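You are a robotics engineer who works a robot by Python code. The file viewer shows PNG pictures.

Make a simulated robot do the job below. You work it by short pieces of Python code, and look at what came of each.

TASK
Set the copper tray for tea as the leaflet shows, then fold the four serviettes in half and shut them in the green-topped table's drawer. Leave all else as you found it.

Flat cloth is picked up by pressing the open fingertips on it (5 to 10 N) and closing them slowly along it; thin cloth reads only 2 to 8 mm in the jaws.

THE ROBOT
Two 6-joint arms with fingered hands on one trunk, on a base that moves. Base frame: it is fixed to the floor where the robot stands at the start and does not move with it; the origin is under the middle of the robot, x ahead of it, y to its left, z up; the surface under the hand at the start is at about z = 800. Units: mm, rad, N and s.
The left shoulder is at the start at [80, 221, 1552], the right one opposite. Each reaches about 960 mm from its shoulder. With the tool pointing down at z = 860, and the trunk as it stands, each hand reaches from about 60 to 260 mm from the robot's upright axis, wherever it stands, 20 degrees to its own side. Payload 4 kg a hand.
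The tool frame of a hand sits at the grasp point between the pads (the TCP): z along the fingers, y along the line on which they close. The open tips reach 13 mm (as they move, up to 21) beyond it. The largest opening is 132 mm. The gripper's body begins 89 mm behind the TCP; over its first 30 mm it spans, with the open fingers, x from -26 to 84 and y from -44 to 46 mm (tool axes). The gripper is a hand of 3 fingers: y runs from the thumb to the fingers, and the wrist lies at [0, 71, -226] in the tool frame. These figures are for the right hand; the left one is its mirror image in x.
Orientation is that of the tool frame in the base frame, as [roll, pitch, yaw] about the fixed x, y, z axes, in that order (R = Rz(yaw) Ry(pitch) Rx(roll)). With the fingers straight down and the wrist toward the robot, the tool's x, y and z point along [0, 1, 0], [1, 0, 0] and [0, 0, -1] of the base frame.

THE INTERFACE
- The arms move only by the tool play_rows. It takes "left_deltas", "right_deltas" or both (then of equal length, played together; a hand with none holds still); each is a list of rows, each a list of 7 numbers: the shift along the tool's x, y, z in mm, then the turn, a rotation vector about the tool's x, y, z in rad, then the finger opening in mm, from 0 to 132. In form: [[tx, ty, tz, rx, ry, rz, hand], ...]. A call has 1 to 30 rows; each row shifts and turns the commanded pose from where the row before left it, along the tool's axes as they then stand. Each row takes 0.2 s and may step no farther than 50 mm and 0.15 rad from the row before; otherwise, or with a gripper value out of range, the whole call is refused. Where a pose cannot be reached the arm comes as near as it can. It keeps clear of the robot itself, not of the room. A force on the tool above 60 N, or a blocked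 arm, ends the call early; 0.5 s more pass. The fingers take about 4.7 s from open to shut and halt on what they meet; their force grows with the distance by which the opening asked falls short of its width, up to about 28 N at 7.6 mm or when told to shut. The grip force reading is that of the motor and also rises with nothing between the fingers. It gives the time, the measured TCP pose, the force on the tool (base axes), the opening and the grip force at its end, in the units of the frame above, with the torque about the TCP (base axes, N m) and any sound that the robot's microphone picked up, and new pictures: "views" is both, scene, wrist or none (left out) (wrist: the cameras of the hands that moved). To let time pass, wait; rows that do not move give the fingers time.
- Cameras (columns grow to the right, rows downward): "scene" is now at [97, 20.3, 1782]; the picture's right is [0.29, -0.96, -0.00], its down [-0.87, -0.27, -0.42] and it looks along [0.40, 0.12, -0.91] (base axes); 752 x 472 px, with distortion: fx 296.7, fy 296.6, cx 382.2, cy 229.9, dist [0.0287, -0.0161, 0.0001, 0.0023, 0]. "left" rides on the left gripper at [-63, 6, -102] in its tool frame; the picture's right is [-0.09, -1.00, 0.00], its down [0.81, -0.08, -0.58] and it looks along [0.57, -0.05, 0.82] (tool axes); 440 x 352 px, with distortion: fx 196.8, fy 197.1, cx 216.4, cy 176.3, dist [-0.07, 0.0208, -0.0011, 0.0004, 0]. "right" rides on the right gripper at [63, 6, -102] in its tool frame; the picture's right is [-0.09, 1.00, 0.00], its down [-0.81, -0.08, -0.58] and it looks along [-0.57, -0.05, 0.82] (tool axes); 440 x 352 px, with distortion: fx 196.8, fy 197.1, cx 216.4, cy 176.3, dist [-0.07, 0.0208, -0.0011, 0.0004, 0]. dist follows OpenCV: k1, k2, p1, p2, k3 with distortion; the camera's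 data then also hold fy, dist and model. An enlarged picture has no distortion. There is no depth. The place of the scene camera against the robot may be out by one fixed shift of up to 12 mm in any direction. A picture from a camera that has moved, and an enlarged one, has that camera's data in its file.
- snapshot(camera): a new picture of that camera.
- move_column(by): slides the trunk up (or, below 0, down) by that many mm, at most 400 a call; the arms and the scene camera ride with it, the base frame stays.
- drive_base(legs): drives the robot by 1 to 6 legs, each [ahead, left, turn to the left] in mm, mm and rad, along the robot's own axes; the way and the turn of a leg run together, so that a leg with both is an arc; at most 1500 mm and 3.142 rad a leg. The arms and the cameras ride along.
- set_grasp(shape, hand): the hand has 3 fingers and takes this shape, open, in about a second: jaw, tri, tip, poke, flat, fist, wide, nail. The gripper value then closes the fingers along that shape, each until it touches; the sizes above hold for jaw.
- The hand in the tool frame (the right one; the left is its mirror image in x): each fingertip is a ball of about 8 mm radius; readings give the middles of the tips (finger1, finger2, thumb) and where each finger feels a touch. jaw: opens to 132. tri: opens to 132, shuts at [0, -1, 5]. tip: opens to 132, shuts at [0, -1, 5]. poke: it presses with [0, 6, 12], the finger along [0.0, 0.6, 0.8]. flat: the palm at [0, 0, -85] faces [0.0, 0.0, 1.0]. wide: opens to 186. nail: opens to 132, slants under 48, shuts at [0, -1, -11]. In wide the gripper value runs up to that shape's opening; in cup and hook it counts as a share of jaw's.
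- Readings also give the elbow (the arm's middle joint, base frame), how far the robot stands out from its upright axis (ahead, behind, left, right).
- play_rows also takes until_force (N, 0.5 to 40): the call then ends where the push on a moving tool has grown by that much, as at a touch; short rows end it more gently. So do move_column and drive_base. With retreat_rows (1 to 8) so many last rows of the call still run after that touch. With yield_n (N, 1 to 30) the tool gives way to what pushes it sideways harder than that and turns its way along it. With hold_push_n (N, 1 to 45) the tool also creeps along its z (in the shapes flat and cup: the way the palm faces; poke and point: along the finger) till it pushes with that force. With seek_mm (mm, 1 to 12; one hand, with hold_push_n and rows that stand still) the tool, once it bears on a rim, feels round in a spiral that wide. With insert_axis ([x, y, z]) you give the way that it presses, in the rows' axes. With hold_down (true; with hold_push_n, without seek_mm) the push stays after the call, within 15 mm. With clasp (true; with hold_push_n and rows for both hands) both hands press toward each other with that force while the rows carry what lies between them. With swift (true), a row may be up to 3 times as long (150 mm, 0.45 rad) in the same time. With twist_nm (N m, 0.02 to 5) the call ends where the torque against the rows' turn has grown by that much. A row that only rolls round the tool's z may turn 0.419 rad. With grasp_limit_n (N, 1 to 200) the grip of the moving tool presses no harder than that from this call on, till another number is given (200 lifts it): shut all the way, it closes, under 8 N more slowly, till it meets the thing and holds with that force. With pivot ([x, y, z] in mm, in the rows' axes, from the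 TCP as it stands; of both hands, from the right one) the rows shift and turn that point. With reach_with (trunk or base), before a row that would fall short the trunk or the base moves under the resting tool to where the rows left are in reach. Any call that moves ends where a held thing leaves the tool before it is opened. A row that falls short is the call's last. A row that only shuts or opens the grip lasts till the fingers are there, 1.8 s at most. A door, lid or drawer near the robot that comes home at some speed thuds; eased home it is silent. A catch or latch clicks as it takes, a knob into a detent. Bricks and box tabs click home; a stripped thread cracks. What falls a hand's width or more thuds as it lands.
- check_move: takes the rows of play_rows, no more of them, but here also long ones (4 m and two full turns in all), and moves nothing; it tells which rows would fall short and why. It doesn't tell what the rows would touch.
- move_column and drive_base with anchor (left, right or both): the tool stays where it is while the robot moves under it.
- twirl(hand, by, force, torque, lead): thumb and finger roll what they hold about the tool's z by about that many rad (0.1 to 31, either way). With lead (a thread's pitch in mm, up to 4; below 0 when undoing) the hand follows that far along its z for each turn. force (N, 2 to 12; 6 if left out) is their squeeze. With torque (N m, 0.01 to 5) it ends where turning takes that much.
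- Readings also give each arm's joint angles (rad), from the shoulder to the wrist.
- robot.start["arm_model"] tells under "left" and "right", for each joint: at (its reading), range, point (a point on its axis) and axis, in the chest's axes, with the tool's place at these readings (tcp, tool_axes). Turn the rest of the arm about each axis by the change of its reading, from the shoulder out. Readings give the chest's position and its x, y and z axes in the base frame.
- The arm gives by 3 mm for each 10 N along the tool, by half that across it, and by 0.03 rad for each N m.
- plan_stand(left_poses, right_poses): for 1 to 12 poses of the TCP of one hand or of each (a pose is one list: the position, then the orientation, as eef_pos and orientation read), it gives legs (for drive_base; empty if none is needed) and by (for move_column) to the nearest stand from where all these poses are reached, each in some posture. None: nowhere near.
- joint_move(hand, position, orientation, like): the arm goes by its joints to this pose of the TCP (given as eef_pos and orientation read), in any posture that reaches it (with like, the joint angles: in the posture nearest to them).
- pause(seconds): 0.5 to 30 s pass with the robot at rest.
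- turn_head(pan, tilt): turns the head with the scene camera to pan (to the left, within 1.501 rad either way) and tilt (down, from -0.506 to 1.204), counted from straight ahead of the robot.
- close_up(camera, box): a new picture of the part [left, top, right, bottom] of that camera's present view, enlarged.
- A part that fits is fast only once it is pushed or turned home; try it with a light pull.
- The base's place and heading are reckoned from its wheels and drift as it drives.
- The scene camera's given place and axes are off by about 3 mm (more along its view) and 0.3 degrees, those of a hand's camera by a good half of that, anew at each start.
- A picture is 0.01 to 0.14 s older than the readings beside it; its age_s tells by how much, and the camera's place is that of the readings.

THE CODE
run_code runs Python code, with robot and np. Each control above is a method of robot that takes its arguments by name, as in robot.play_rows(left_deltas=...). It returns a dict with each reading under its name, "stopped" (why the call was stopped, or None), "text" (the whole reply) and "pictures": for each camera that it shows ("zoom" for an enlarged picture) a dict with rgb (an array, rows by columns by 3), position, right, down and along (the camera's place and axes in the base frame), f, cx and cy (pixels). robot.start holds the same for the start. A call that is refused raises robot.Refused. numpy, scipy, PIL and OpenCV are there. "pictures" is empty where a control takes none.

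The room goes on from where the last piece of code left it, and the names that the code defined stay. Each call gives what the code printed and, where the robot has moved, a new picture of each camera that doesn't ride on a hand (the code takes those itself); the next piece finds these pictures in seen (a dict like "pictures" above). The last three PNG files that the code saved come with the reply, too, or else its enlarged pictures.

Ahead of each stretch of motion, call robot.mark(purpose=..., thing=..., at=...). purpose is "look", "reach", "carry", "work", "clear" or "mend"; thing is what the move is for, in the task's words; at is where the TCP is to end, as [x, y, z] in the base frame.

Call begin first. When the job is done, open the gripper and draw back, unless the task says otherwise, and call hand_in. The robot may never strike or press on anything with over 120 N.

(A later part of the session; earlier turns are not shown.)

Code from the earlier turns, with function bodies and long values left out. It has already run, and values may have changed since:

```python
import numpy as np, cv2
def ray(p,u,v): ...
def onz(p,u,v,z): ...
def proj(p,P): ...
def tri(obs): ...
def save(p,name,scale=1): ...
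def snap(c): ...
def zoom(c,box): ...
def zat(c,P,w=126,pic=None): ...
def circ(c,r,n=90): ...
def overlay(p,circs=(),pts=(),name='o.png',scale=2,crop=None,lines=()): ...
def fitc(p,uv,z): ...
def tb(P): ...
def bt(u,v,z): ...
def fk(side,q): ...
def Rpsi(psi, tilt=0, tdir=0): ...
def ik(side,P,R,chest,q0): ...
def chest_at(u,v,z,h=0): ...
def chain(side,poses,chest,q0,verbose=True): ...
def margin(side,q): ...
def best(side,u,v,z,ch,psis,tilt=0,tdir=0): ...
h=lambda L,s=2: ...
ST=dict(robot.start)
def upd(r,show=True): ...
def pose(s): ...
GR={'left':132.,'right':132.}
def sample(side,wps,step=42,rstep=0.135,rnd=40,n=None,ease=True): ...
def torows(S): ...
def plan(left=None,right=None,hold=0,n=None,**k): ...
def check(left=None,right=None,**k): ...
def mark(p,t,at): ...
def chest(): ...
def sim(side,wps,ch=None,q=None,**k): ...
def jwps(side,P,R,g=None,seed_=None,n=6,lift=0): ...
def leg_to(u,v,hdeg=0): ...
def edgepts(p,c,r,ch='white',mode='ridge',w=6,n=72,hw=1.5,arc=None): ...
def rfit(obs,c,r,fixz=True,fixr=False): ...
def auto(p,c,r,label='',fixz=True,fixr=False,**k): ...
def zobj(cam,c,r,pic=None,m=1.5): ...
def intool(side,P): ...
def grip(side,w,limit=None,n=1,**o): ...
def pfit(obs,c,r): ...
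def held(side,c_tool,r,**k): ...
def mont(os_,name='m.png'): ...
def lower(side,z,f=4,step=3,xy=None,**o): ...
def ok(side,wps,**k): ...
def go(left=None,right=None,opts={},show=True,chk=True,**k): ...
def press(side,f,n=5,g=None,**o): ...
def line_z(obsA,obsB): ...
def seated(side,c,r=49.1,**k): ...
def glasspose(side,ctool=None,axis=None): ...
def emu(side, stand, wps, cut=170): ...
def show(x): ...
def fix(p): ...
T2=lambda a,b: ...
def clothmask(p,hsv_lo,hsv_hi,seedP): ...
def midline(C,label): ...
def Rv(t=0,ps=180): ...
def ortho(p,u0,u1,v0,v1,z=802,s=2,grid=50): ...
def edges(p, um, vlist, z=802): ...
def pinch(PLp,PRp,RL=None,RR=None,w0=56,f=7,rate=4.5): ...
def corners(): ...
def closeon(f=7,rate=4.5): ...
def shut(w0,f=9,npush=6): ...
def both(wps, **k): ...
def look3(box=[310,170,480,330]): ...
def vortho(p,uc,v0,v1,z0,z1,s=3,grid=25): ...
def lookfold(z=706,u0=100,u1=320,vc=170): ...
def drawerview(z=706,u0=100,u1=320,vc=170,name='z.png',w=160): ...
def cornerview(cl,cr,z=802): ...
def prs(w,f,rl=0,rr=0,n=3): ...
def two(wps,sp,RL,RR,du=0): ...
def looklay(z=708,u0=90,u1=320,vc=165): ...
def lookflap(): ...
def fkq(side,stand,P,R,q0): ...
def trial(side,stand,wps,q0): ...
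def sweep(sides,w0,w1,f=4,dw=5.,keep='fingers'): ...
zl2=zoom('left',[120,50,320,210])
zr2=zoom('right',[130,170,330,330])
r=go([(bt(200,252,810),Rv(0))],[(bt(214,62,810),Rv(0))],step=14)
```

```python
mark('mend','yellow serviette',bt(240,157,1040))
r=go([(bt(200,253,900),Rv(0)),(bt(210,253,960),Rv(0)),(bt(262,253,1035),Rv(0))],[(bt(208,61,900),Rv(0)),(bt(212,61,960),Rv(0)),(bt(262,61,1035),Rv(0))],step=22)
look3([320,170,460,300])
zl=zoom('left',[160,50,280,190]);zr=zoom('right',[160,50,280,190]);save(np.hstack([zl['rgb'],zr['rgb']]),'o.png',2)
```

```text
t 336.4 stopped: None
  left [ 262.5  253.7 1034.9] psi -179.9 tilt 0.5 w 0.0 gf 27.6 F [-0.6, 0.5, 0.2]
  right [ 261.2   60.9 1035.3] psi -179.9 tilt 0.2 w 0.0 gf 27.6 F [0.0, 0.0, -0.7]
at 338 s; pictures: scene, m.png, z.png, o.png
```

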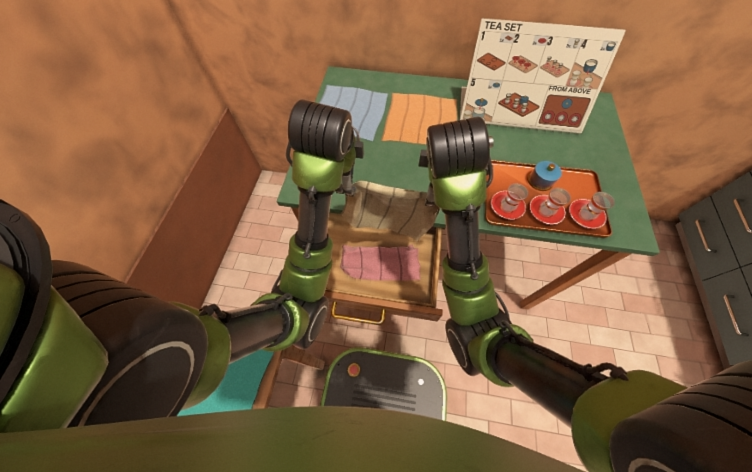

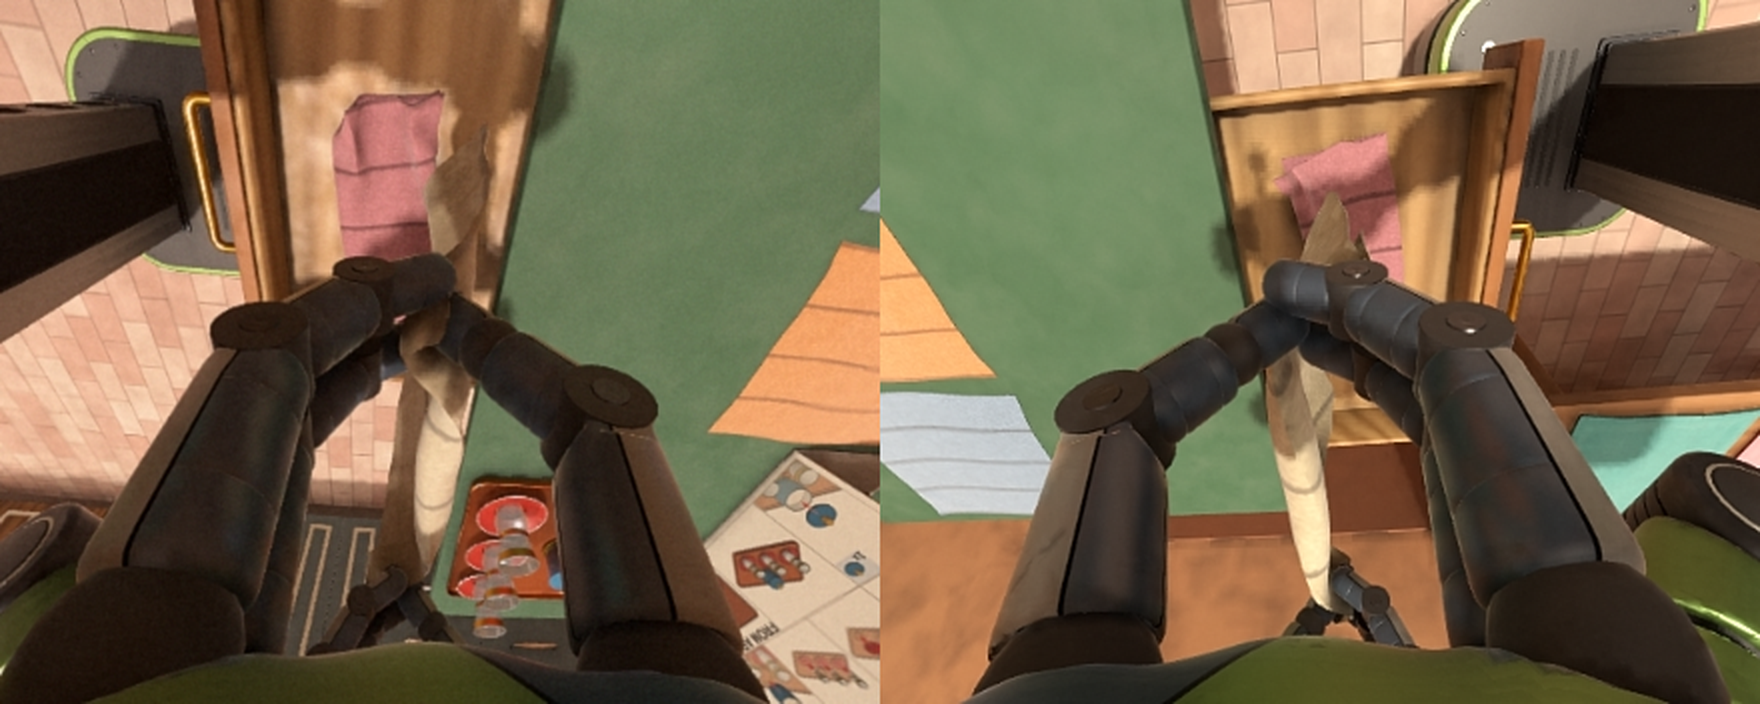

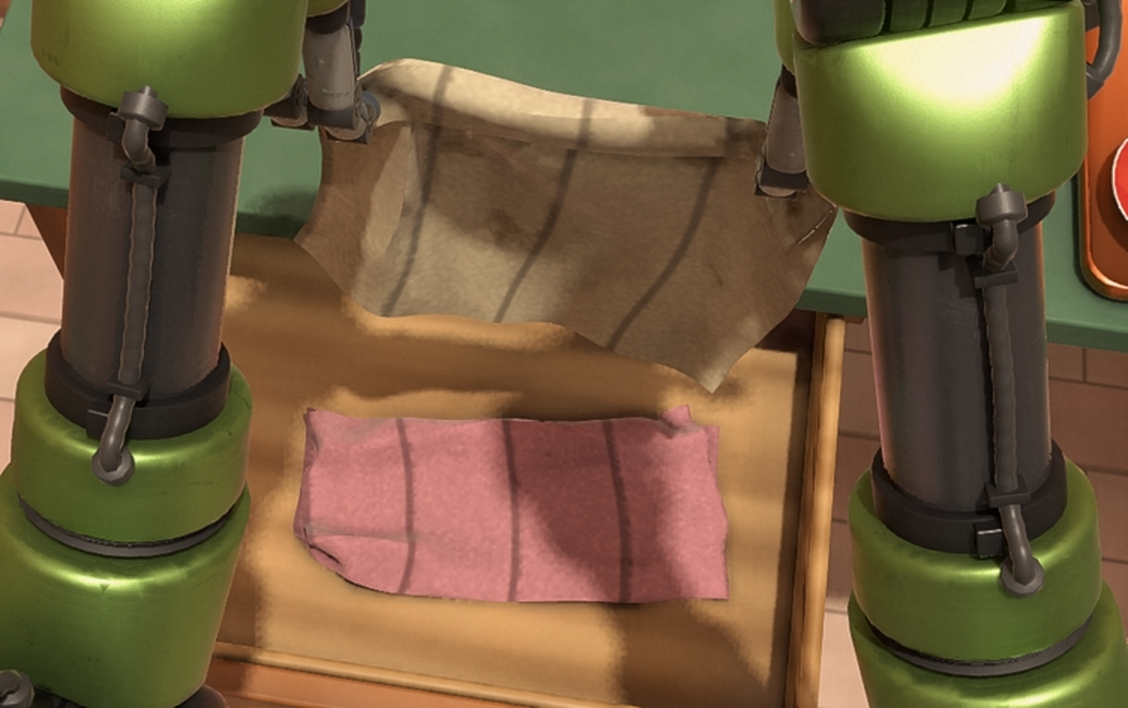

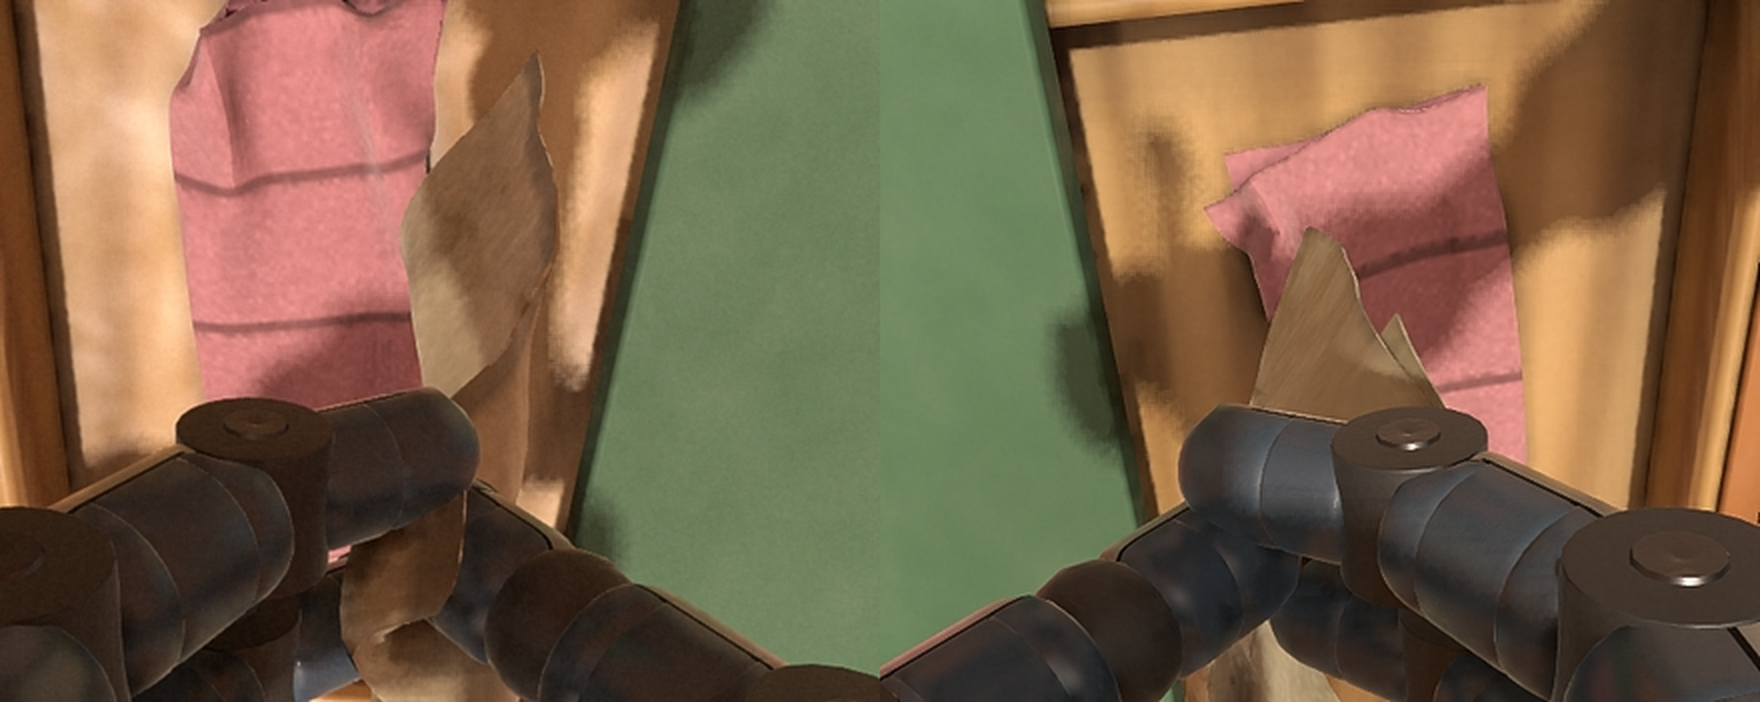

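```python
zs=fix(zoom('scene',[320,170,460,300]))
for nm,o in (('R',[(zr,(1312-880)/2,228/2),(zs,712/1.5,393/1.5)]),('L',[(zl,537/2,52/2),(zs,293/1.5,238/1.5)])):
    X,e=tri(o);print(nm,tb(X),e)
print(ST['right_fingertips'],ST['left_fingertips'])
drawerview(706,100,340,175)
```

```text
R [261.   73.9 796.9] [2.6, 2.6]
L [283.1 301.6 870.2] [0.6, 0.6]
[[12.2, -4.8, 1.7], [-11.1, 2.8, 5.1], [0.5, -8.4, 2.1]] [[-11.9, 1.5, 5.3], [12.3, 5.2, 6.4], [0.6, -3.8, 3.9]]
at 342 s; pictures: z.png
```

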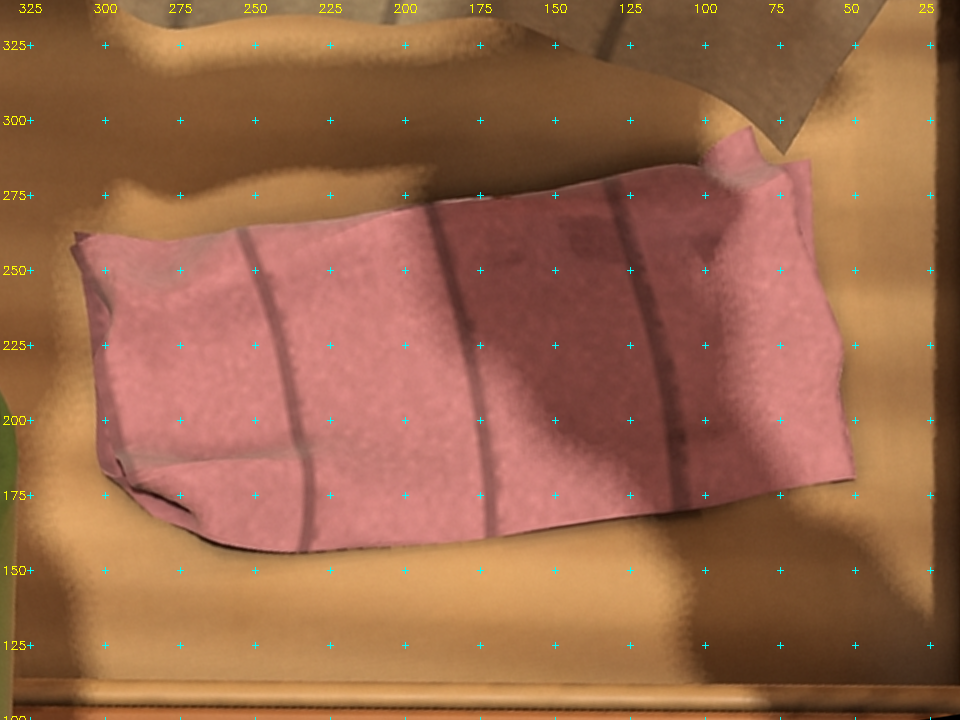

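```python
TLn=Rpsi(-175,0)
Lw=[(bt(330,252,1005),TLn),(bt(560,252,1000),TLn),(bt(585,252,985),TLn)]
Rw=[(bt(330,68,1065),Rv(0)),(bt(560,68,1062),Rv(0)),(bt(585,68,1050),Rv(0))]
sim('left',Lw);sim('right',Rw)
mark('mend','yellow serviette',bt(585,160,1015))
r=go(Lw,Rw,step=22,rnd=30)
look3([330,110,470,230])
zl=zoom('left',[160,50,280,190]);zr=zoom('right',[160,50,280,190]);save(np.hstack([zl['rgb'],zr['rgb']]),'o.png',2)
```

```text
left worst err 0.0 min margin 0.01 [-0.12  0.91  0.94 -0.15 -1.17 -2.92] elbow [ 178.  288. 1151.] wrist [ 515.  246. 1211.]
right worst err 0.0 min margin 0.11 [-0.27  1.05  0.86 -0.18 -1.23 -2.87] elbow [ 191.  -22. 1198.] wrist [ 514.   68. 1276.]
t 346.6 stopped: None
  left [585.2 252.1 985.7] psi -175.2 tilt 0.3 w 0.0 gf 27.8 F [-0.5, 0.2, -0.6]
  right [ 586.1   68.4 1050. ] psi -179.9 tilt 0.2 w 0.0 gf 28.2 F [-0.1, -0.2, -0.1]
at 348 s; pictures: scene, m.png, z.png, o.png
```

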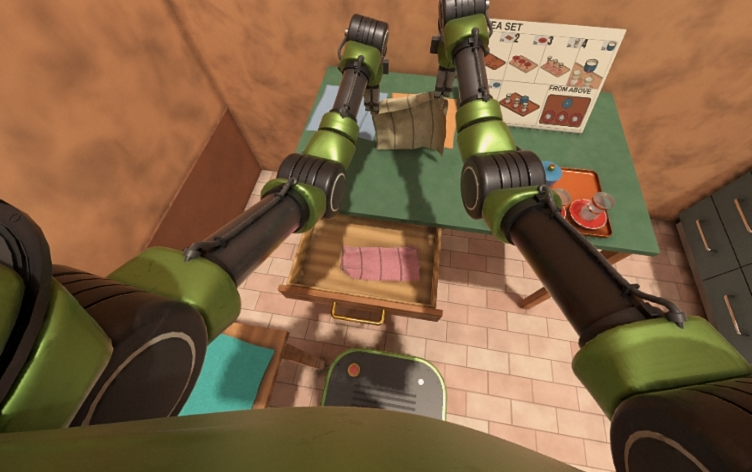

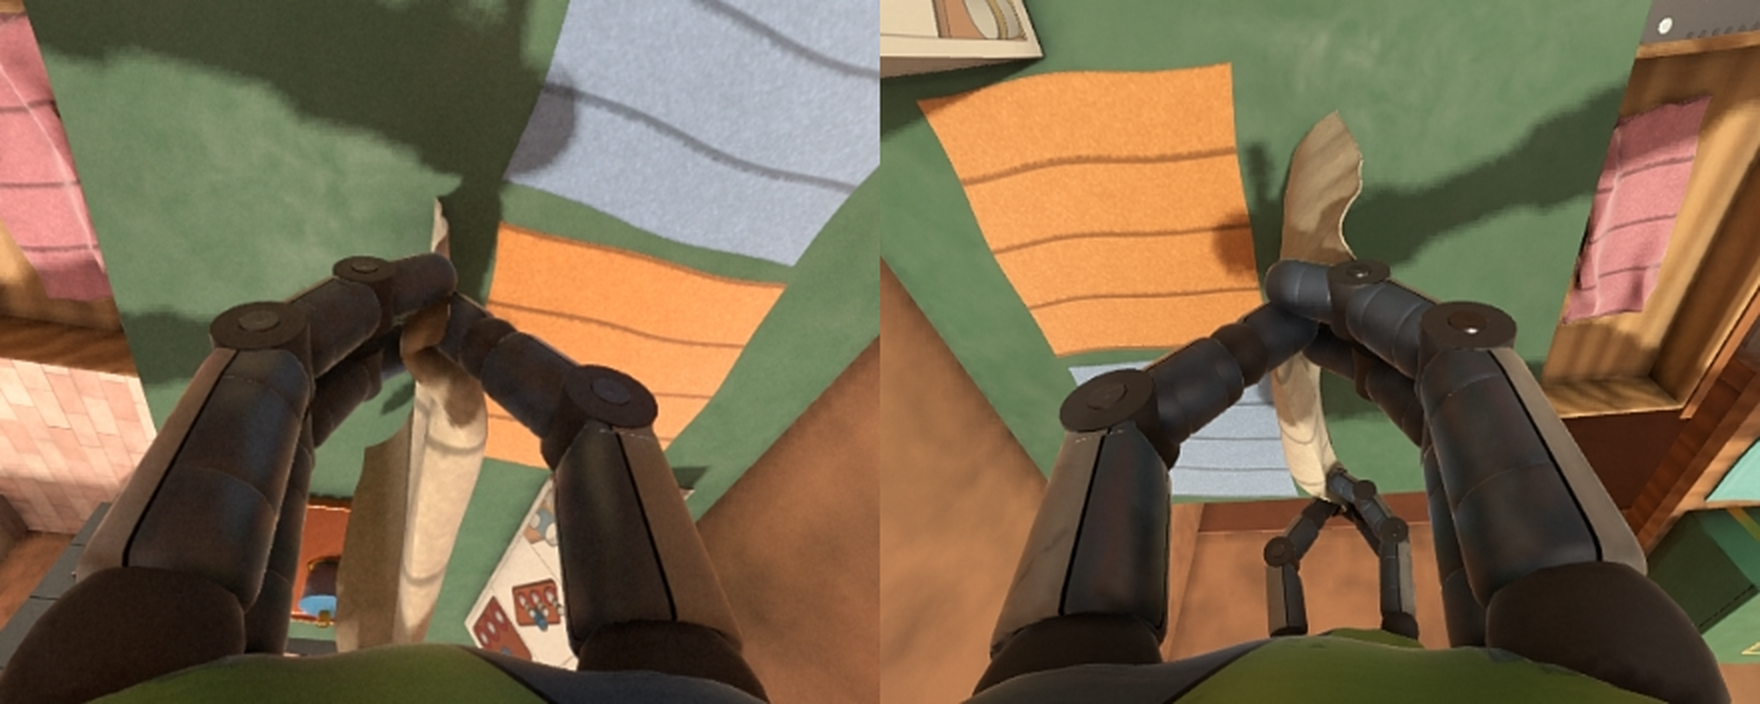

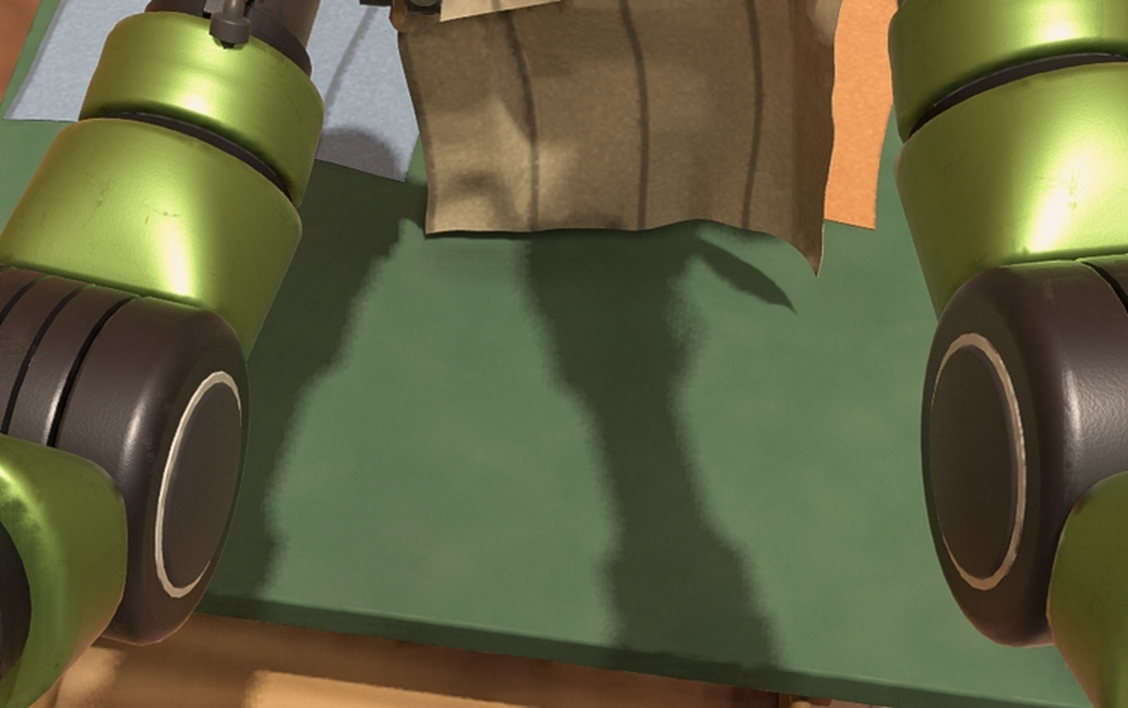

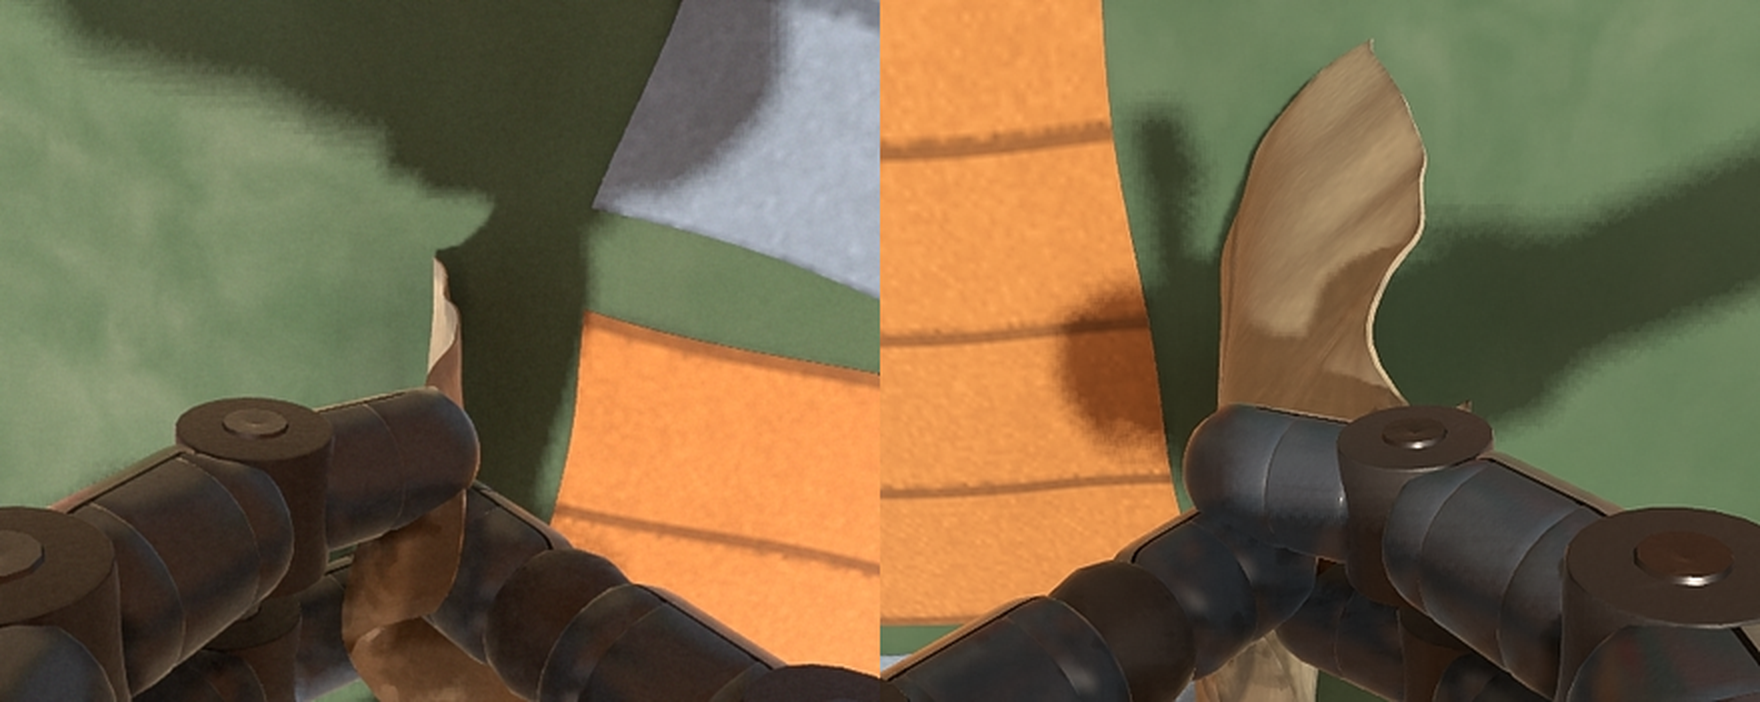

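```python
Lw=[(bt(553,256,970),TLn),(bt(478,260,905),TLn),(bt(400,262,845),TLn),(bt(372,262,824),TLn)]
Rw=[(bt(553,72,1018),Rv(0)),(bt(475,76,950),Rv(0)),(bt(385,78,878),Rv(0)),(bt(328,78,828),Rv(0))]
sim('left',Lw);sim('right',Rw)
mark('mend','yellow serviette',bt(350,170,825))
r=go(Lw,Rw,step=18,rnd=20)
def tableview(u0=320,u1=620,v0=0,v1=330,name='z.png',s=3):
    ps=fix(snap('scene'));c=np.array([proj(ps,bt(u,v,802)) for u in (u0,u1) for v in (v0,v1)]).reshape(-1,2)
    pz=fix(zoom('scene',[int(max(0,c[:,0].min())),int(max(0,c[:,1].min())),int(min(752,c[:,0].max())),int(min(472,c[:,1].max()))]))
    save(ortho(pz,u0,u1,v0,v1,802,s=s,grid=25)[0],name,1)
save(np.hstack([snap('left')['rgb'],snap('right')['rgb']]),'m.png',2);tableview()
```

```text
left worst err 0.0 min margin 0.07 [-0.16  0.18  1.68 -0.17 -1.18 -2.88] elbow [-33. 310. 988.] wrist [ 301.  256. 1050.]
right worst err 0.0 min margin 0.13 [-0.45  0.17  1.7  -0.3  -1.24 -2.69] elbow [-46. -70. 987.] wrist [ 257.   78. 1054.]
t 353.2 stopped: None
  left [372.6 261.2 824.7] psi -174.7 tilt 0.4 w 0.0 gf 28.1 F [0.3, 0.6, 1.5]
  right [326.9  78.7 828.2] psi -179.9 tilt 0.4 w 0.0 gf 27.7 F [-0.1, -0.7, 0.2]
at 354 s; pictures: scene, m.png, z.png
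```

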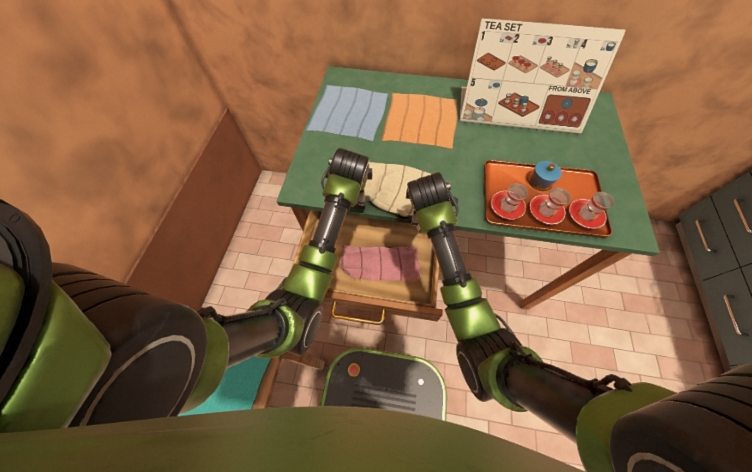

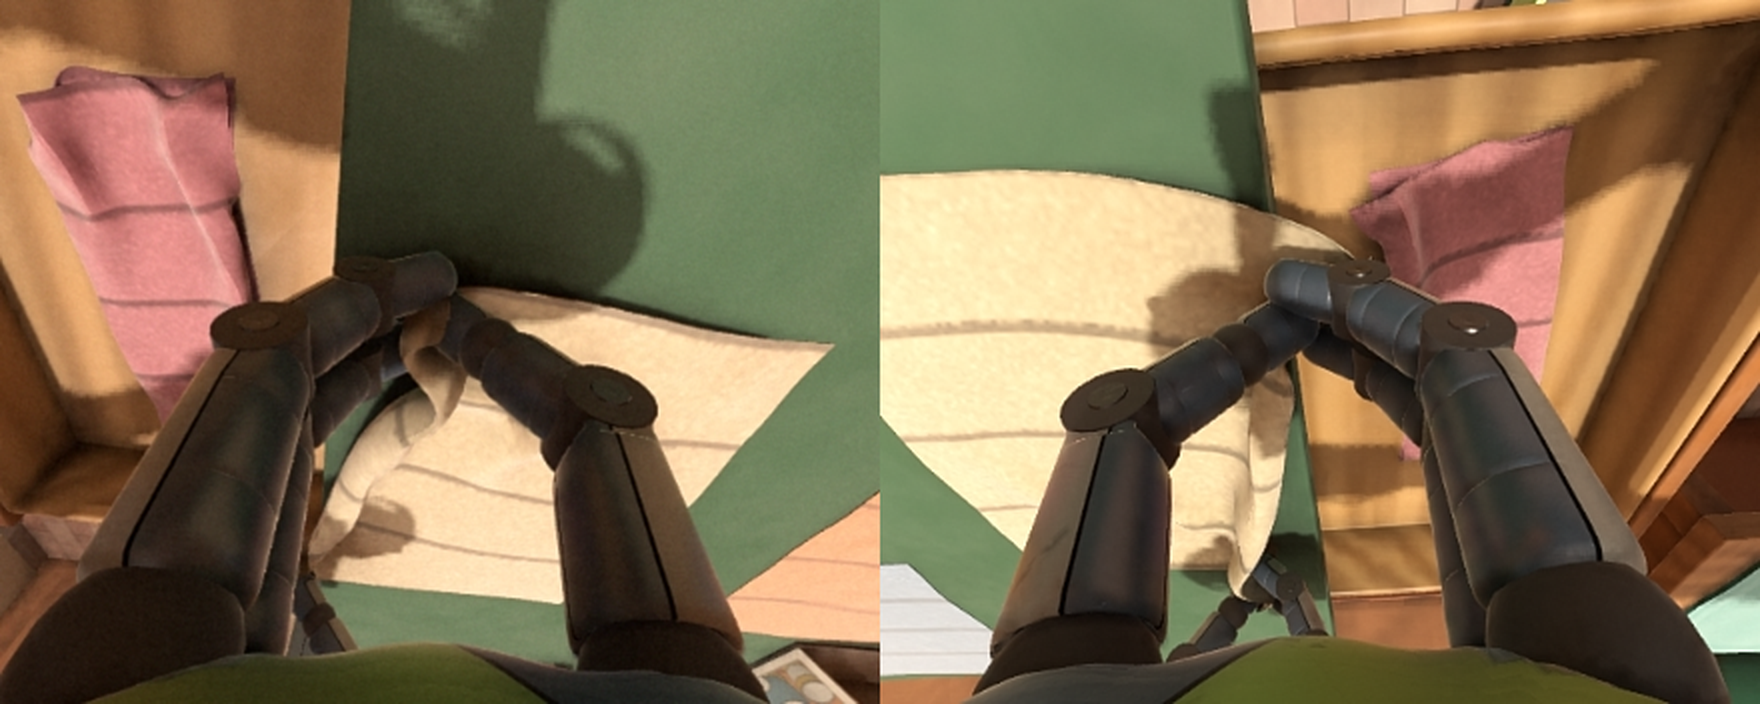

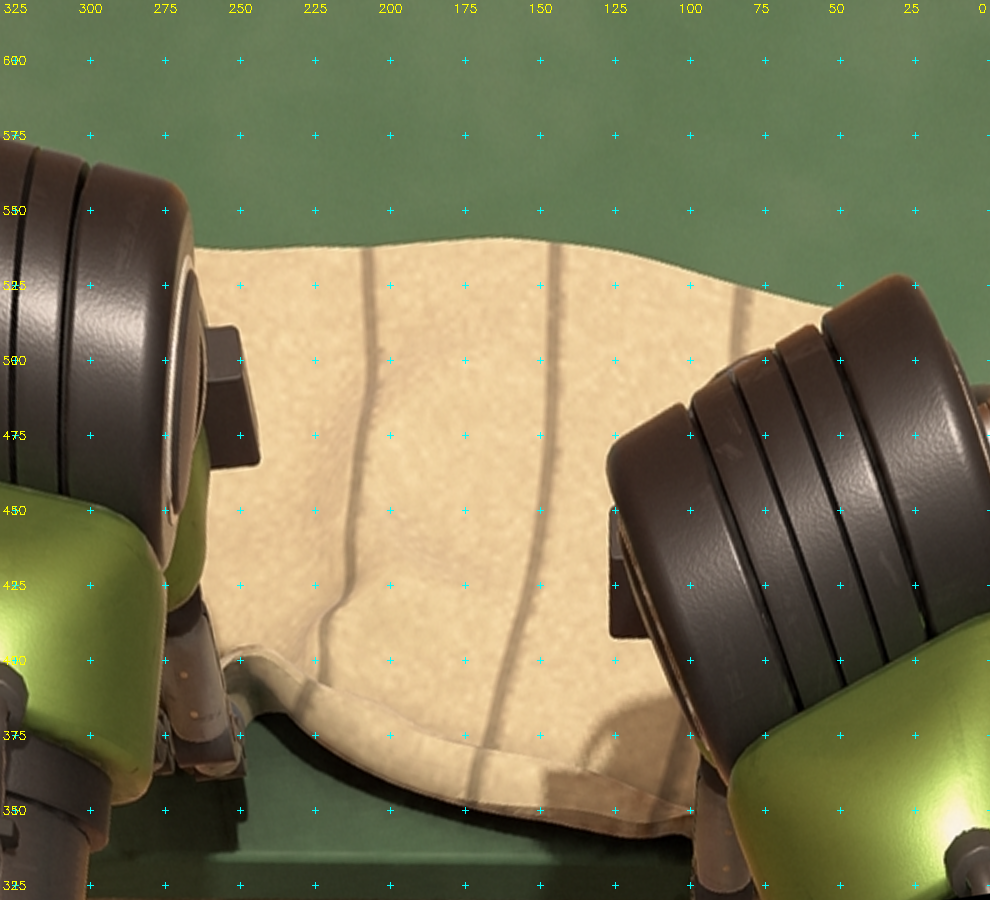

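```python
mark('clear','yellow serviette',bt(350,170,850))
rows=[[0,0,0,0,0,0,34.]]
r=robot.play_rows(left_deltas=rows,right_deltas=rows);GR['left']=GR['right']=34;upd(r)
TLa=Rpsi(-179,-0.6,1);TRa=Rpsi(175,-0.6,-5)
Lw=[(bt(376,260,862),TLn,34),(bt(490,246,862),TLa,34),(bt(504,244,842),TLa,34)]
Rw=[(bt(332,78,862),Rv(0),34),(bt(468,50,862),TRa,34),(bt(482,48,842),TRa,34)]
sim('left',Lw);sim('right',Rw)
mark('reach','yellow serviette',bt(493,146,842))
r=go(Lw,Rw,step=26,rnd=20)
def farview(cl,cr,z=802):
    pl=snap('left');pr=snap('right')
    a=ortho(pl,cl[0]-110,cl[0]+50,cl[1]-110,cl[1]+40,z,s=4,grid=25)[0];b=ortho(pr,cr[0]-110,cr[0]+50,cr[1]-40,cr[1]+110,z,s=4,grid=25)[0]
    save(np.hstack([a,b]),'o.png',1);save(np.hstack([pl['rgb'],pr['rgb']]),'m.png',2)
farview((538,268),(513,22));tableview()
```

```text
t 355.6 stopped: None
  left [372.4 261.3 824.2] psi -174.7 tilt 0.4 w 35.7 gf 0.1 F [-0.8, 0.7, 0.0]
  right [326.7  78.8 828.4] psi -179.9 tilt 0.4 w 34.7 gf 0.1 F [0.2, -0.7, 0.3]
left worst err 0.0 min margin 0.04 [-0.14  0.58  1.13 -0.12 -1.03 -2.95] elbow [  95.  293. 1057.] wrist [ 436.  243. 1068.]
right worst err 0.0 min margin 0.27 [-0.3   0.57  1.14 -0.27 -1.08 -2.71] elbow [  85.  -46. 1056.] wrist [ 414.   54. 1068.]
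t 358.0 stopped: None
  left [503.8 243.5 842.5] psi -179.2 tilt 0.4 w 35.4 gf 0.1 F [-0.4, 0.5, -0.3]
  right [482.   47.3 842.8] psi 174.7 tilt 0.4 w 35.0 gf 0.1 F [-0.1, -0.2, 0.1]
at 358 s; pictures: scene, o.png, m.png, z.png
```

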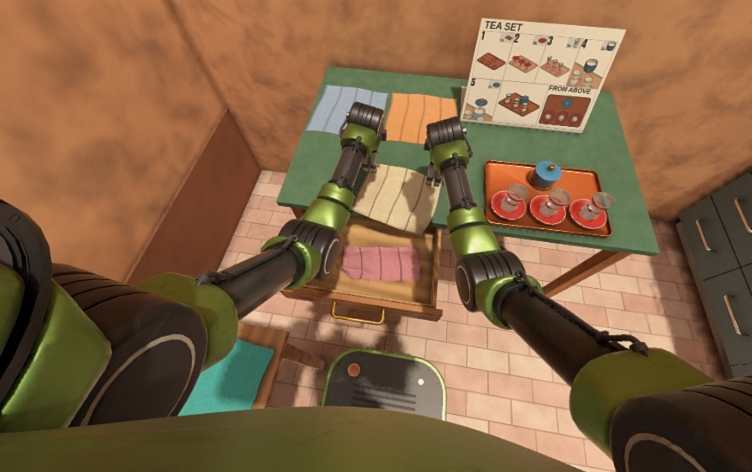

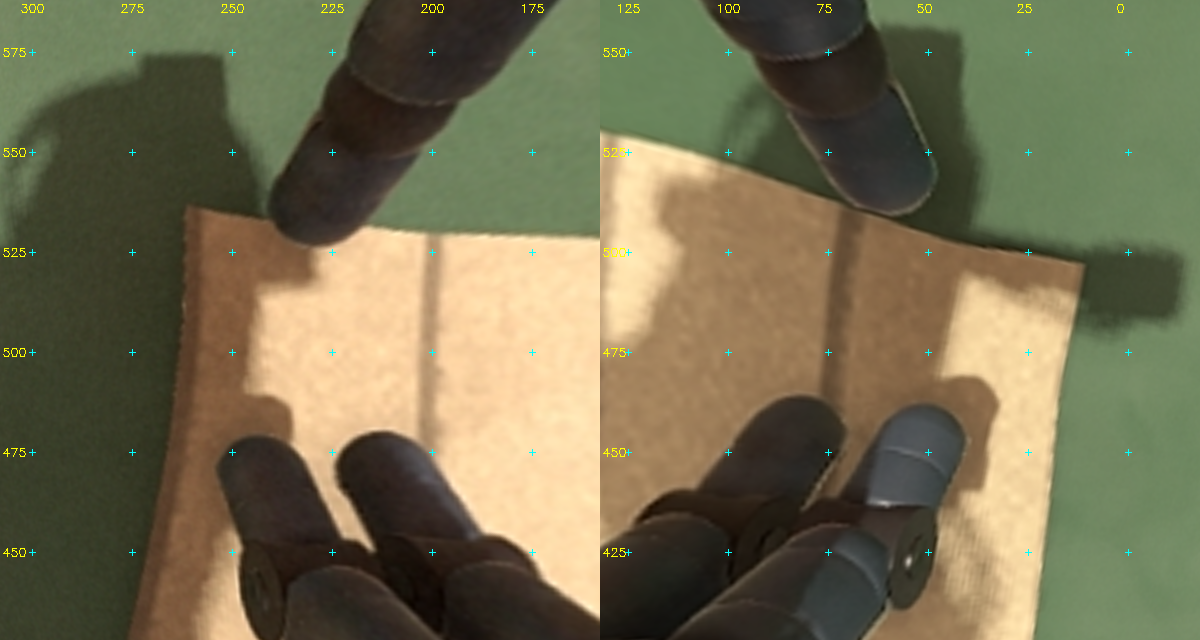

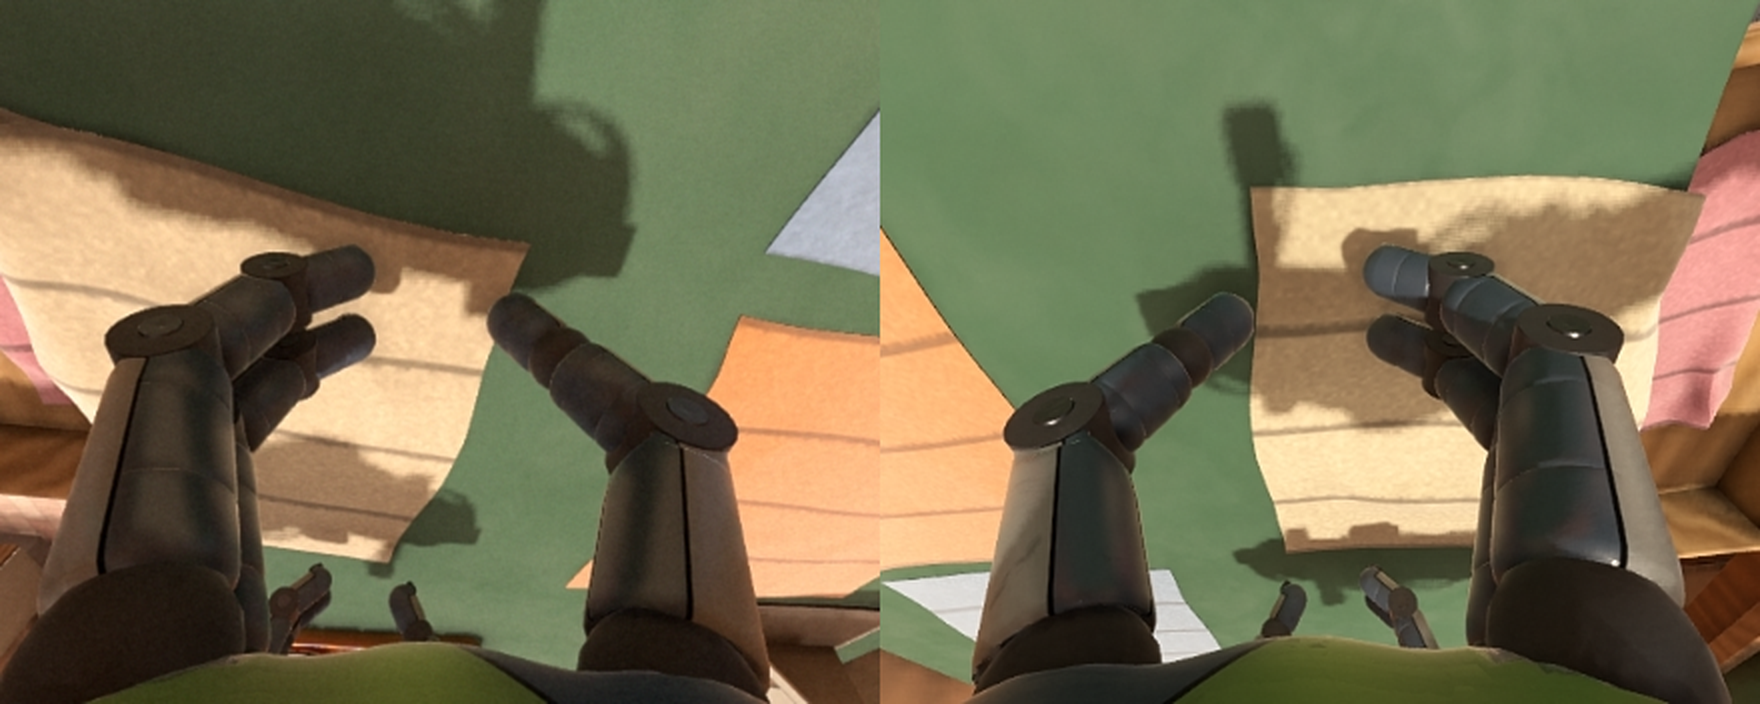

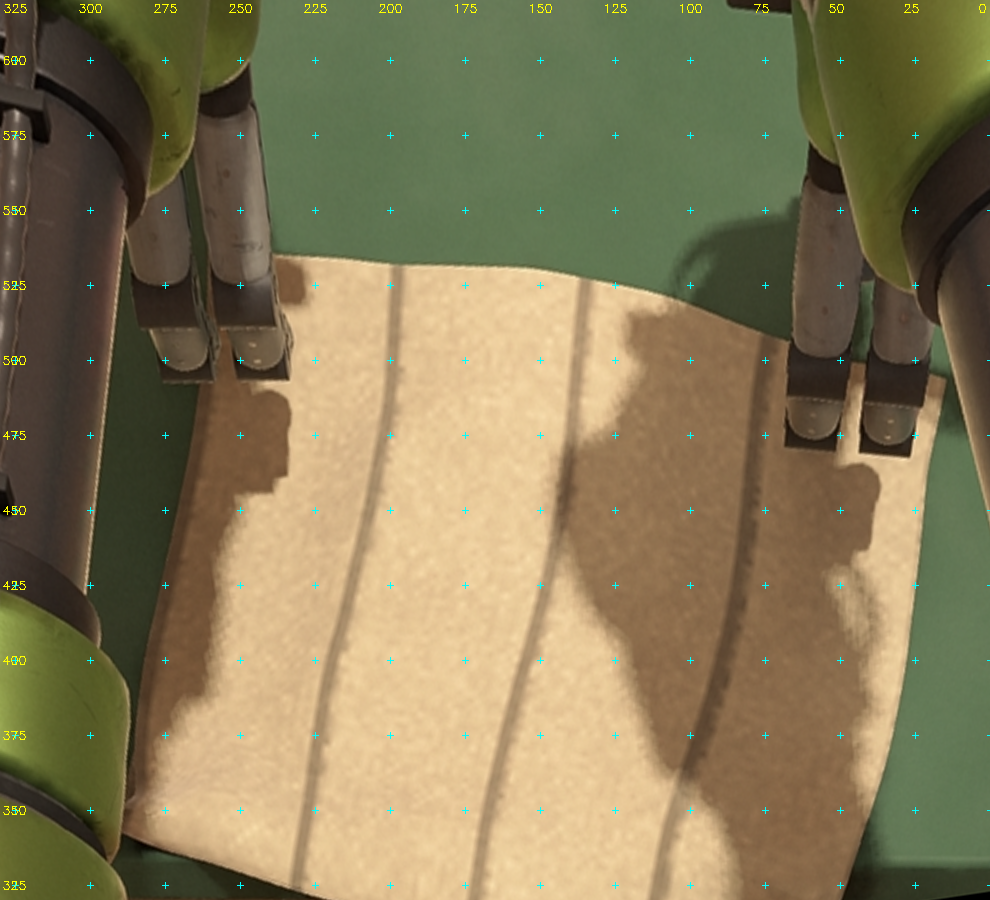

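```python
TLa=Rpsi(-180.5,-0.7,0);TRa=Rpsi(171,-0.9,-9)
mark('reach','yellow serviette',bt(483,138,814))
r=go([(bt(499,237,826),TLa),(bt(499,237,817),TLa)],[(bt(467.5,39,826),TRa),(bt(467.5,39,817),TRa)],step=12,rnd=5)
for s in ('left','right'):
    P,R=pose(s);print(s,'free torque',[round(float(x),3) for x in R.T@np.array(r[s+'_wrist_torque'])])
r=prs(34,7,n=5)
```

```text
t 359.5 stopped: None
  left [498.7 236.5 816.3] psi 179.7 tilt 1.0 w 35.4 gf 0.0 F [-0.9, 0.6, 0.5]
  right [467.2  39.1 816.5] psi 171.2 tilt 0.8 w 35.0 gf 0.1 F [0.1, -0.7, 0.3]
left free torque [0.147, 0.085, 0.011]
right free torque [-0.051, -0.088, -0.031]
t 360.8 stopped: None
  left [499.9 236.5 814.5] psi 179.7 tilt 0.5 w 34.7 gf 0.0 F [-0.7, 1.5, 7.4]
  right [468.   38.9 815. ] psi 171.1 tilt 0.4 w 34.0 gf 0.1 F [-0.8, -2.0, 7.6]
left [[-12.0, 25.1, 5.0], [11.7, 25.3, 5.6], [-0.4, -25.4, 4.1]] [-0.64, 1.2, 4.74] [0.325, 0.053, -0.01]
right [[11.5, 25.2, 5.2], [-12.0, 24.7, 4.6], [0.8, -24.6, 4.2]] [-0.32, -1.36, 5.02] [0.107, -0.089, 0.01]
at 361 s; pictures: scene
```

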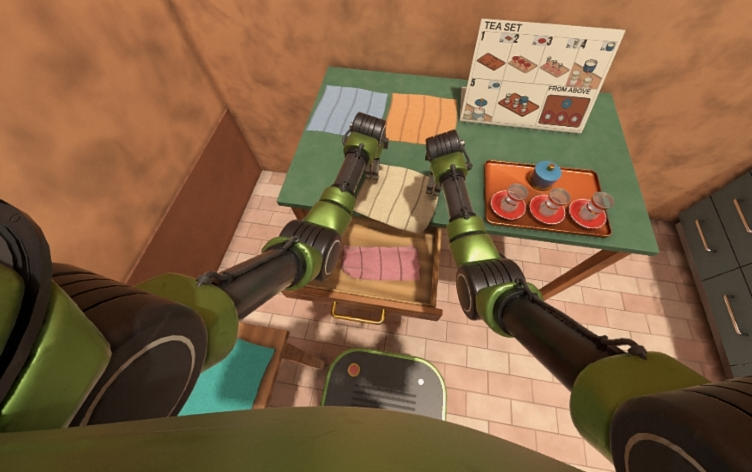

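```python
r=prs(34,7,0.014,0.011,n=3)
```

```text
t 362.1 stopped: None
  left [499.1 236.4 814.8] psi 179.8 tilt 0.3 w 33.0 gf 0.1 F [-2.1, 1.9, 7.5]
  right [467.4  39.  814.9] psi 171.1 tilt 0.1 w 33.7 gf 0.0 F [-1.1, -1.3, 7.2]
left [[-12.0, 25.1, 5.0], [11.7, 25.3, 5.6], [-0.2, -26.5, 4.2]] [-1.64, 1.82, 7.74] [0.116, -0.031, 0.02]
right [[12.0, 24.4, 4.8], [-12.0, 24.7, 4.6], [-0.4, -26.2, 4.1]] [-0.44, -1.47, 6.34] [-0.001, -0.126, 0.0]
at 362 s; pictures: scene
```

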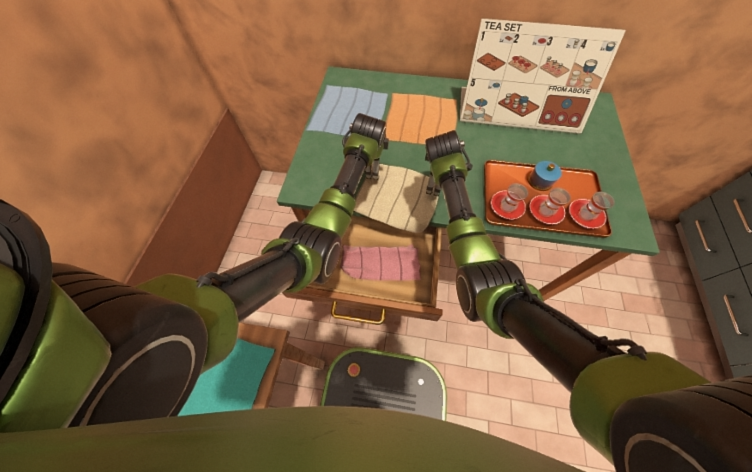

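```python
c=[0,0,0,0,0,0,0.]
r=robot.play_rows(left_deltas=[c,c],right_deltas=[c,c],hold_push_n=7,grasp_limit_n=200);GR['left']=GR['right']=0;upd(r)
print(r['left_fingertips'],r['right_fingertips'])
save(np.hstack([zoom('left',[120,70,320,230])['rgb'],zoom('right',[120,70,320,230])['rgb']]),'m.png',2);tableview(300,580,-10,320)
```

```text
t 364.6 stopped: stopped in row 1 (left hand): the held thing left the tool; the commanded pose is now the measured one
  left [500.  236.5 813.7] psi 179.8 tilt 0.2 w 0.0 gf 0.1 F [0.5, 0.5, 6.1]
  right [467.5  39.2 814.5] psi 171.1 tilt 0.2 w 0.0 gf 0.1 F [-0.8, -1.1, 6.7]
[[-11.4, 6.7, 4.6], [11.5, 0.7, 4.2], [0.2, -4.6, 3.0]] [[12.5, 5.6, 5.2], [-12.0, -0.6, 5.3], [0.1, -9.3, 3.2]]
at 365 s; pictures: scene, m.png, z.png
```

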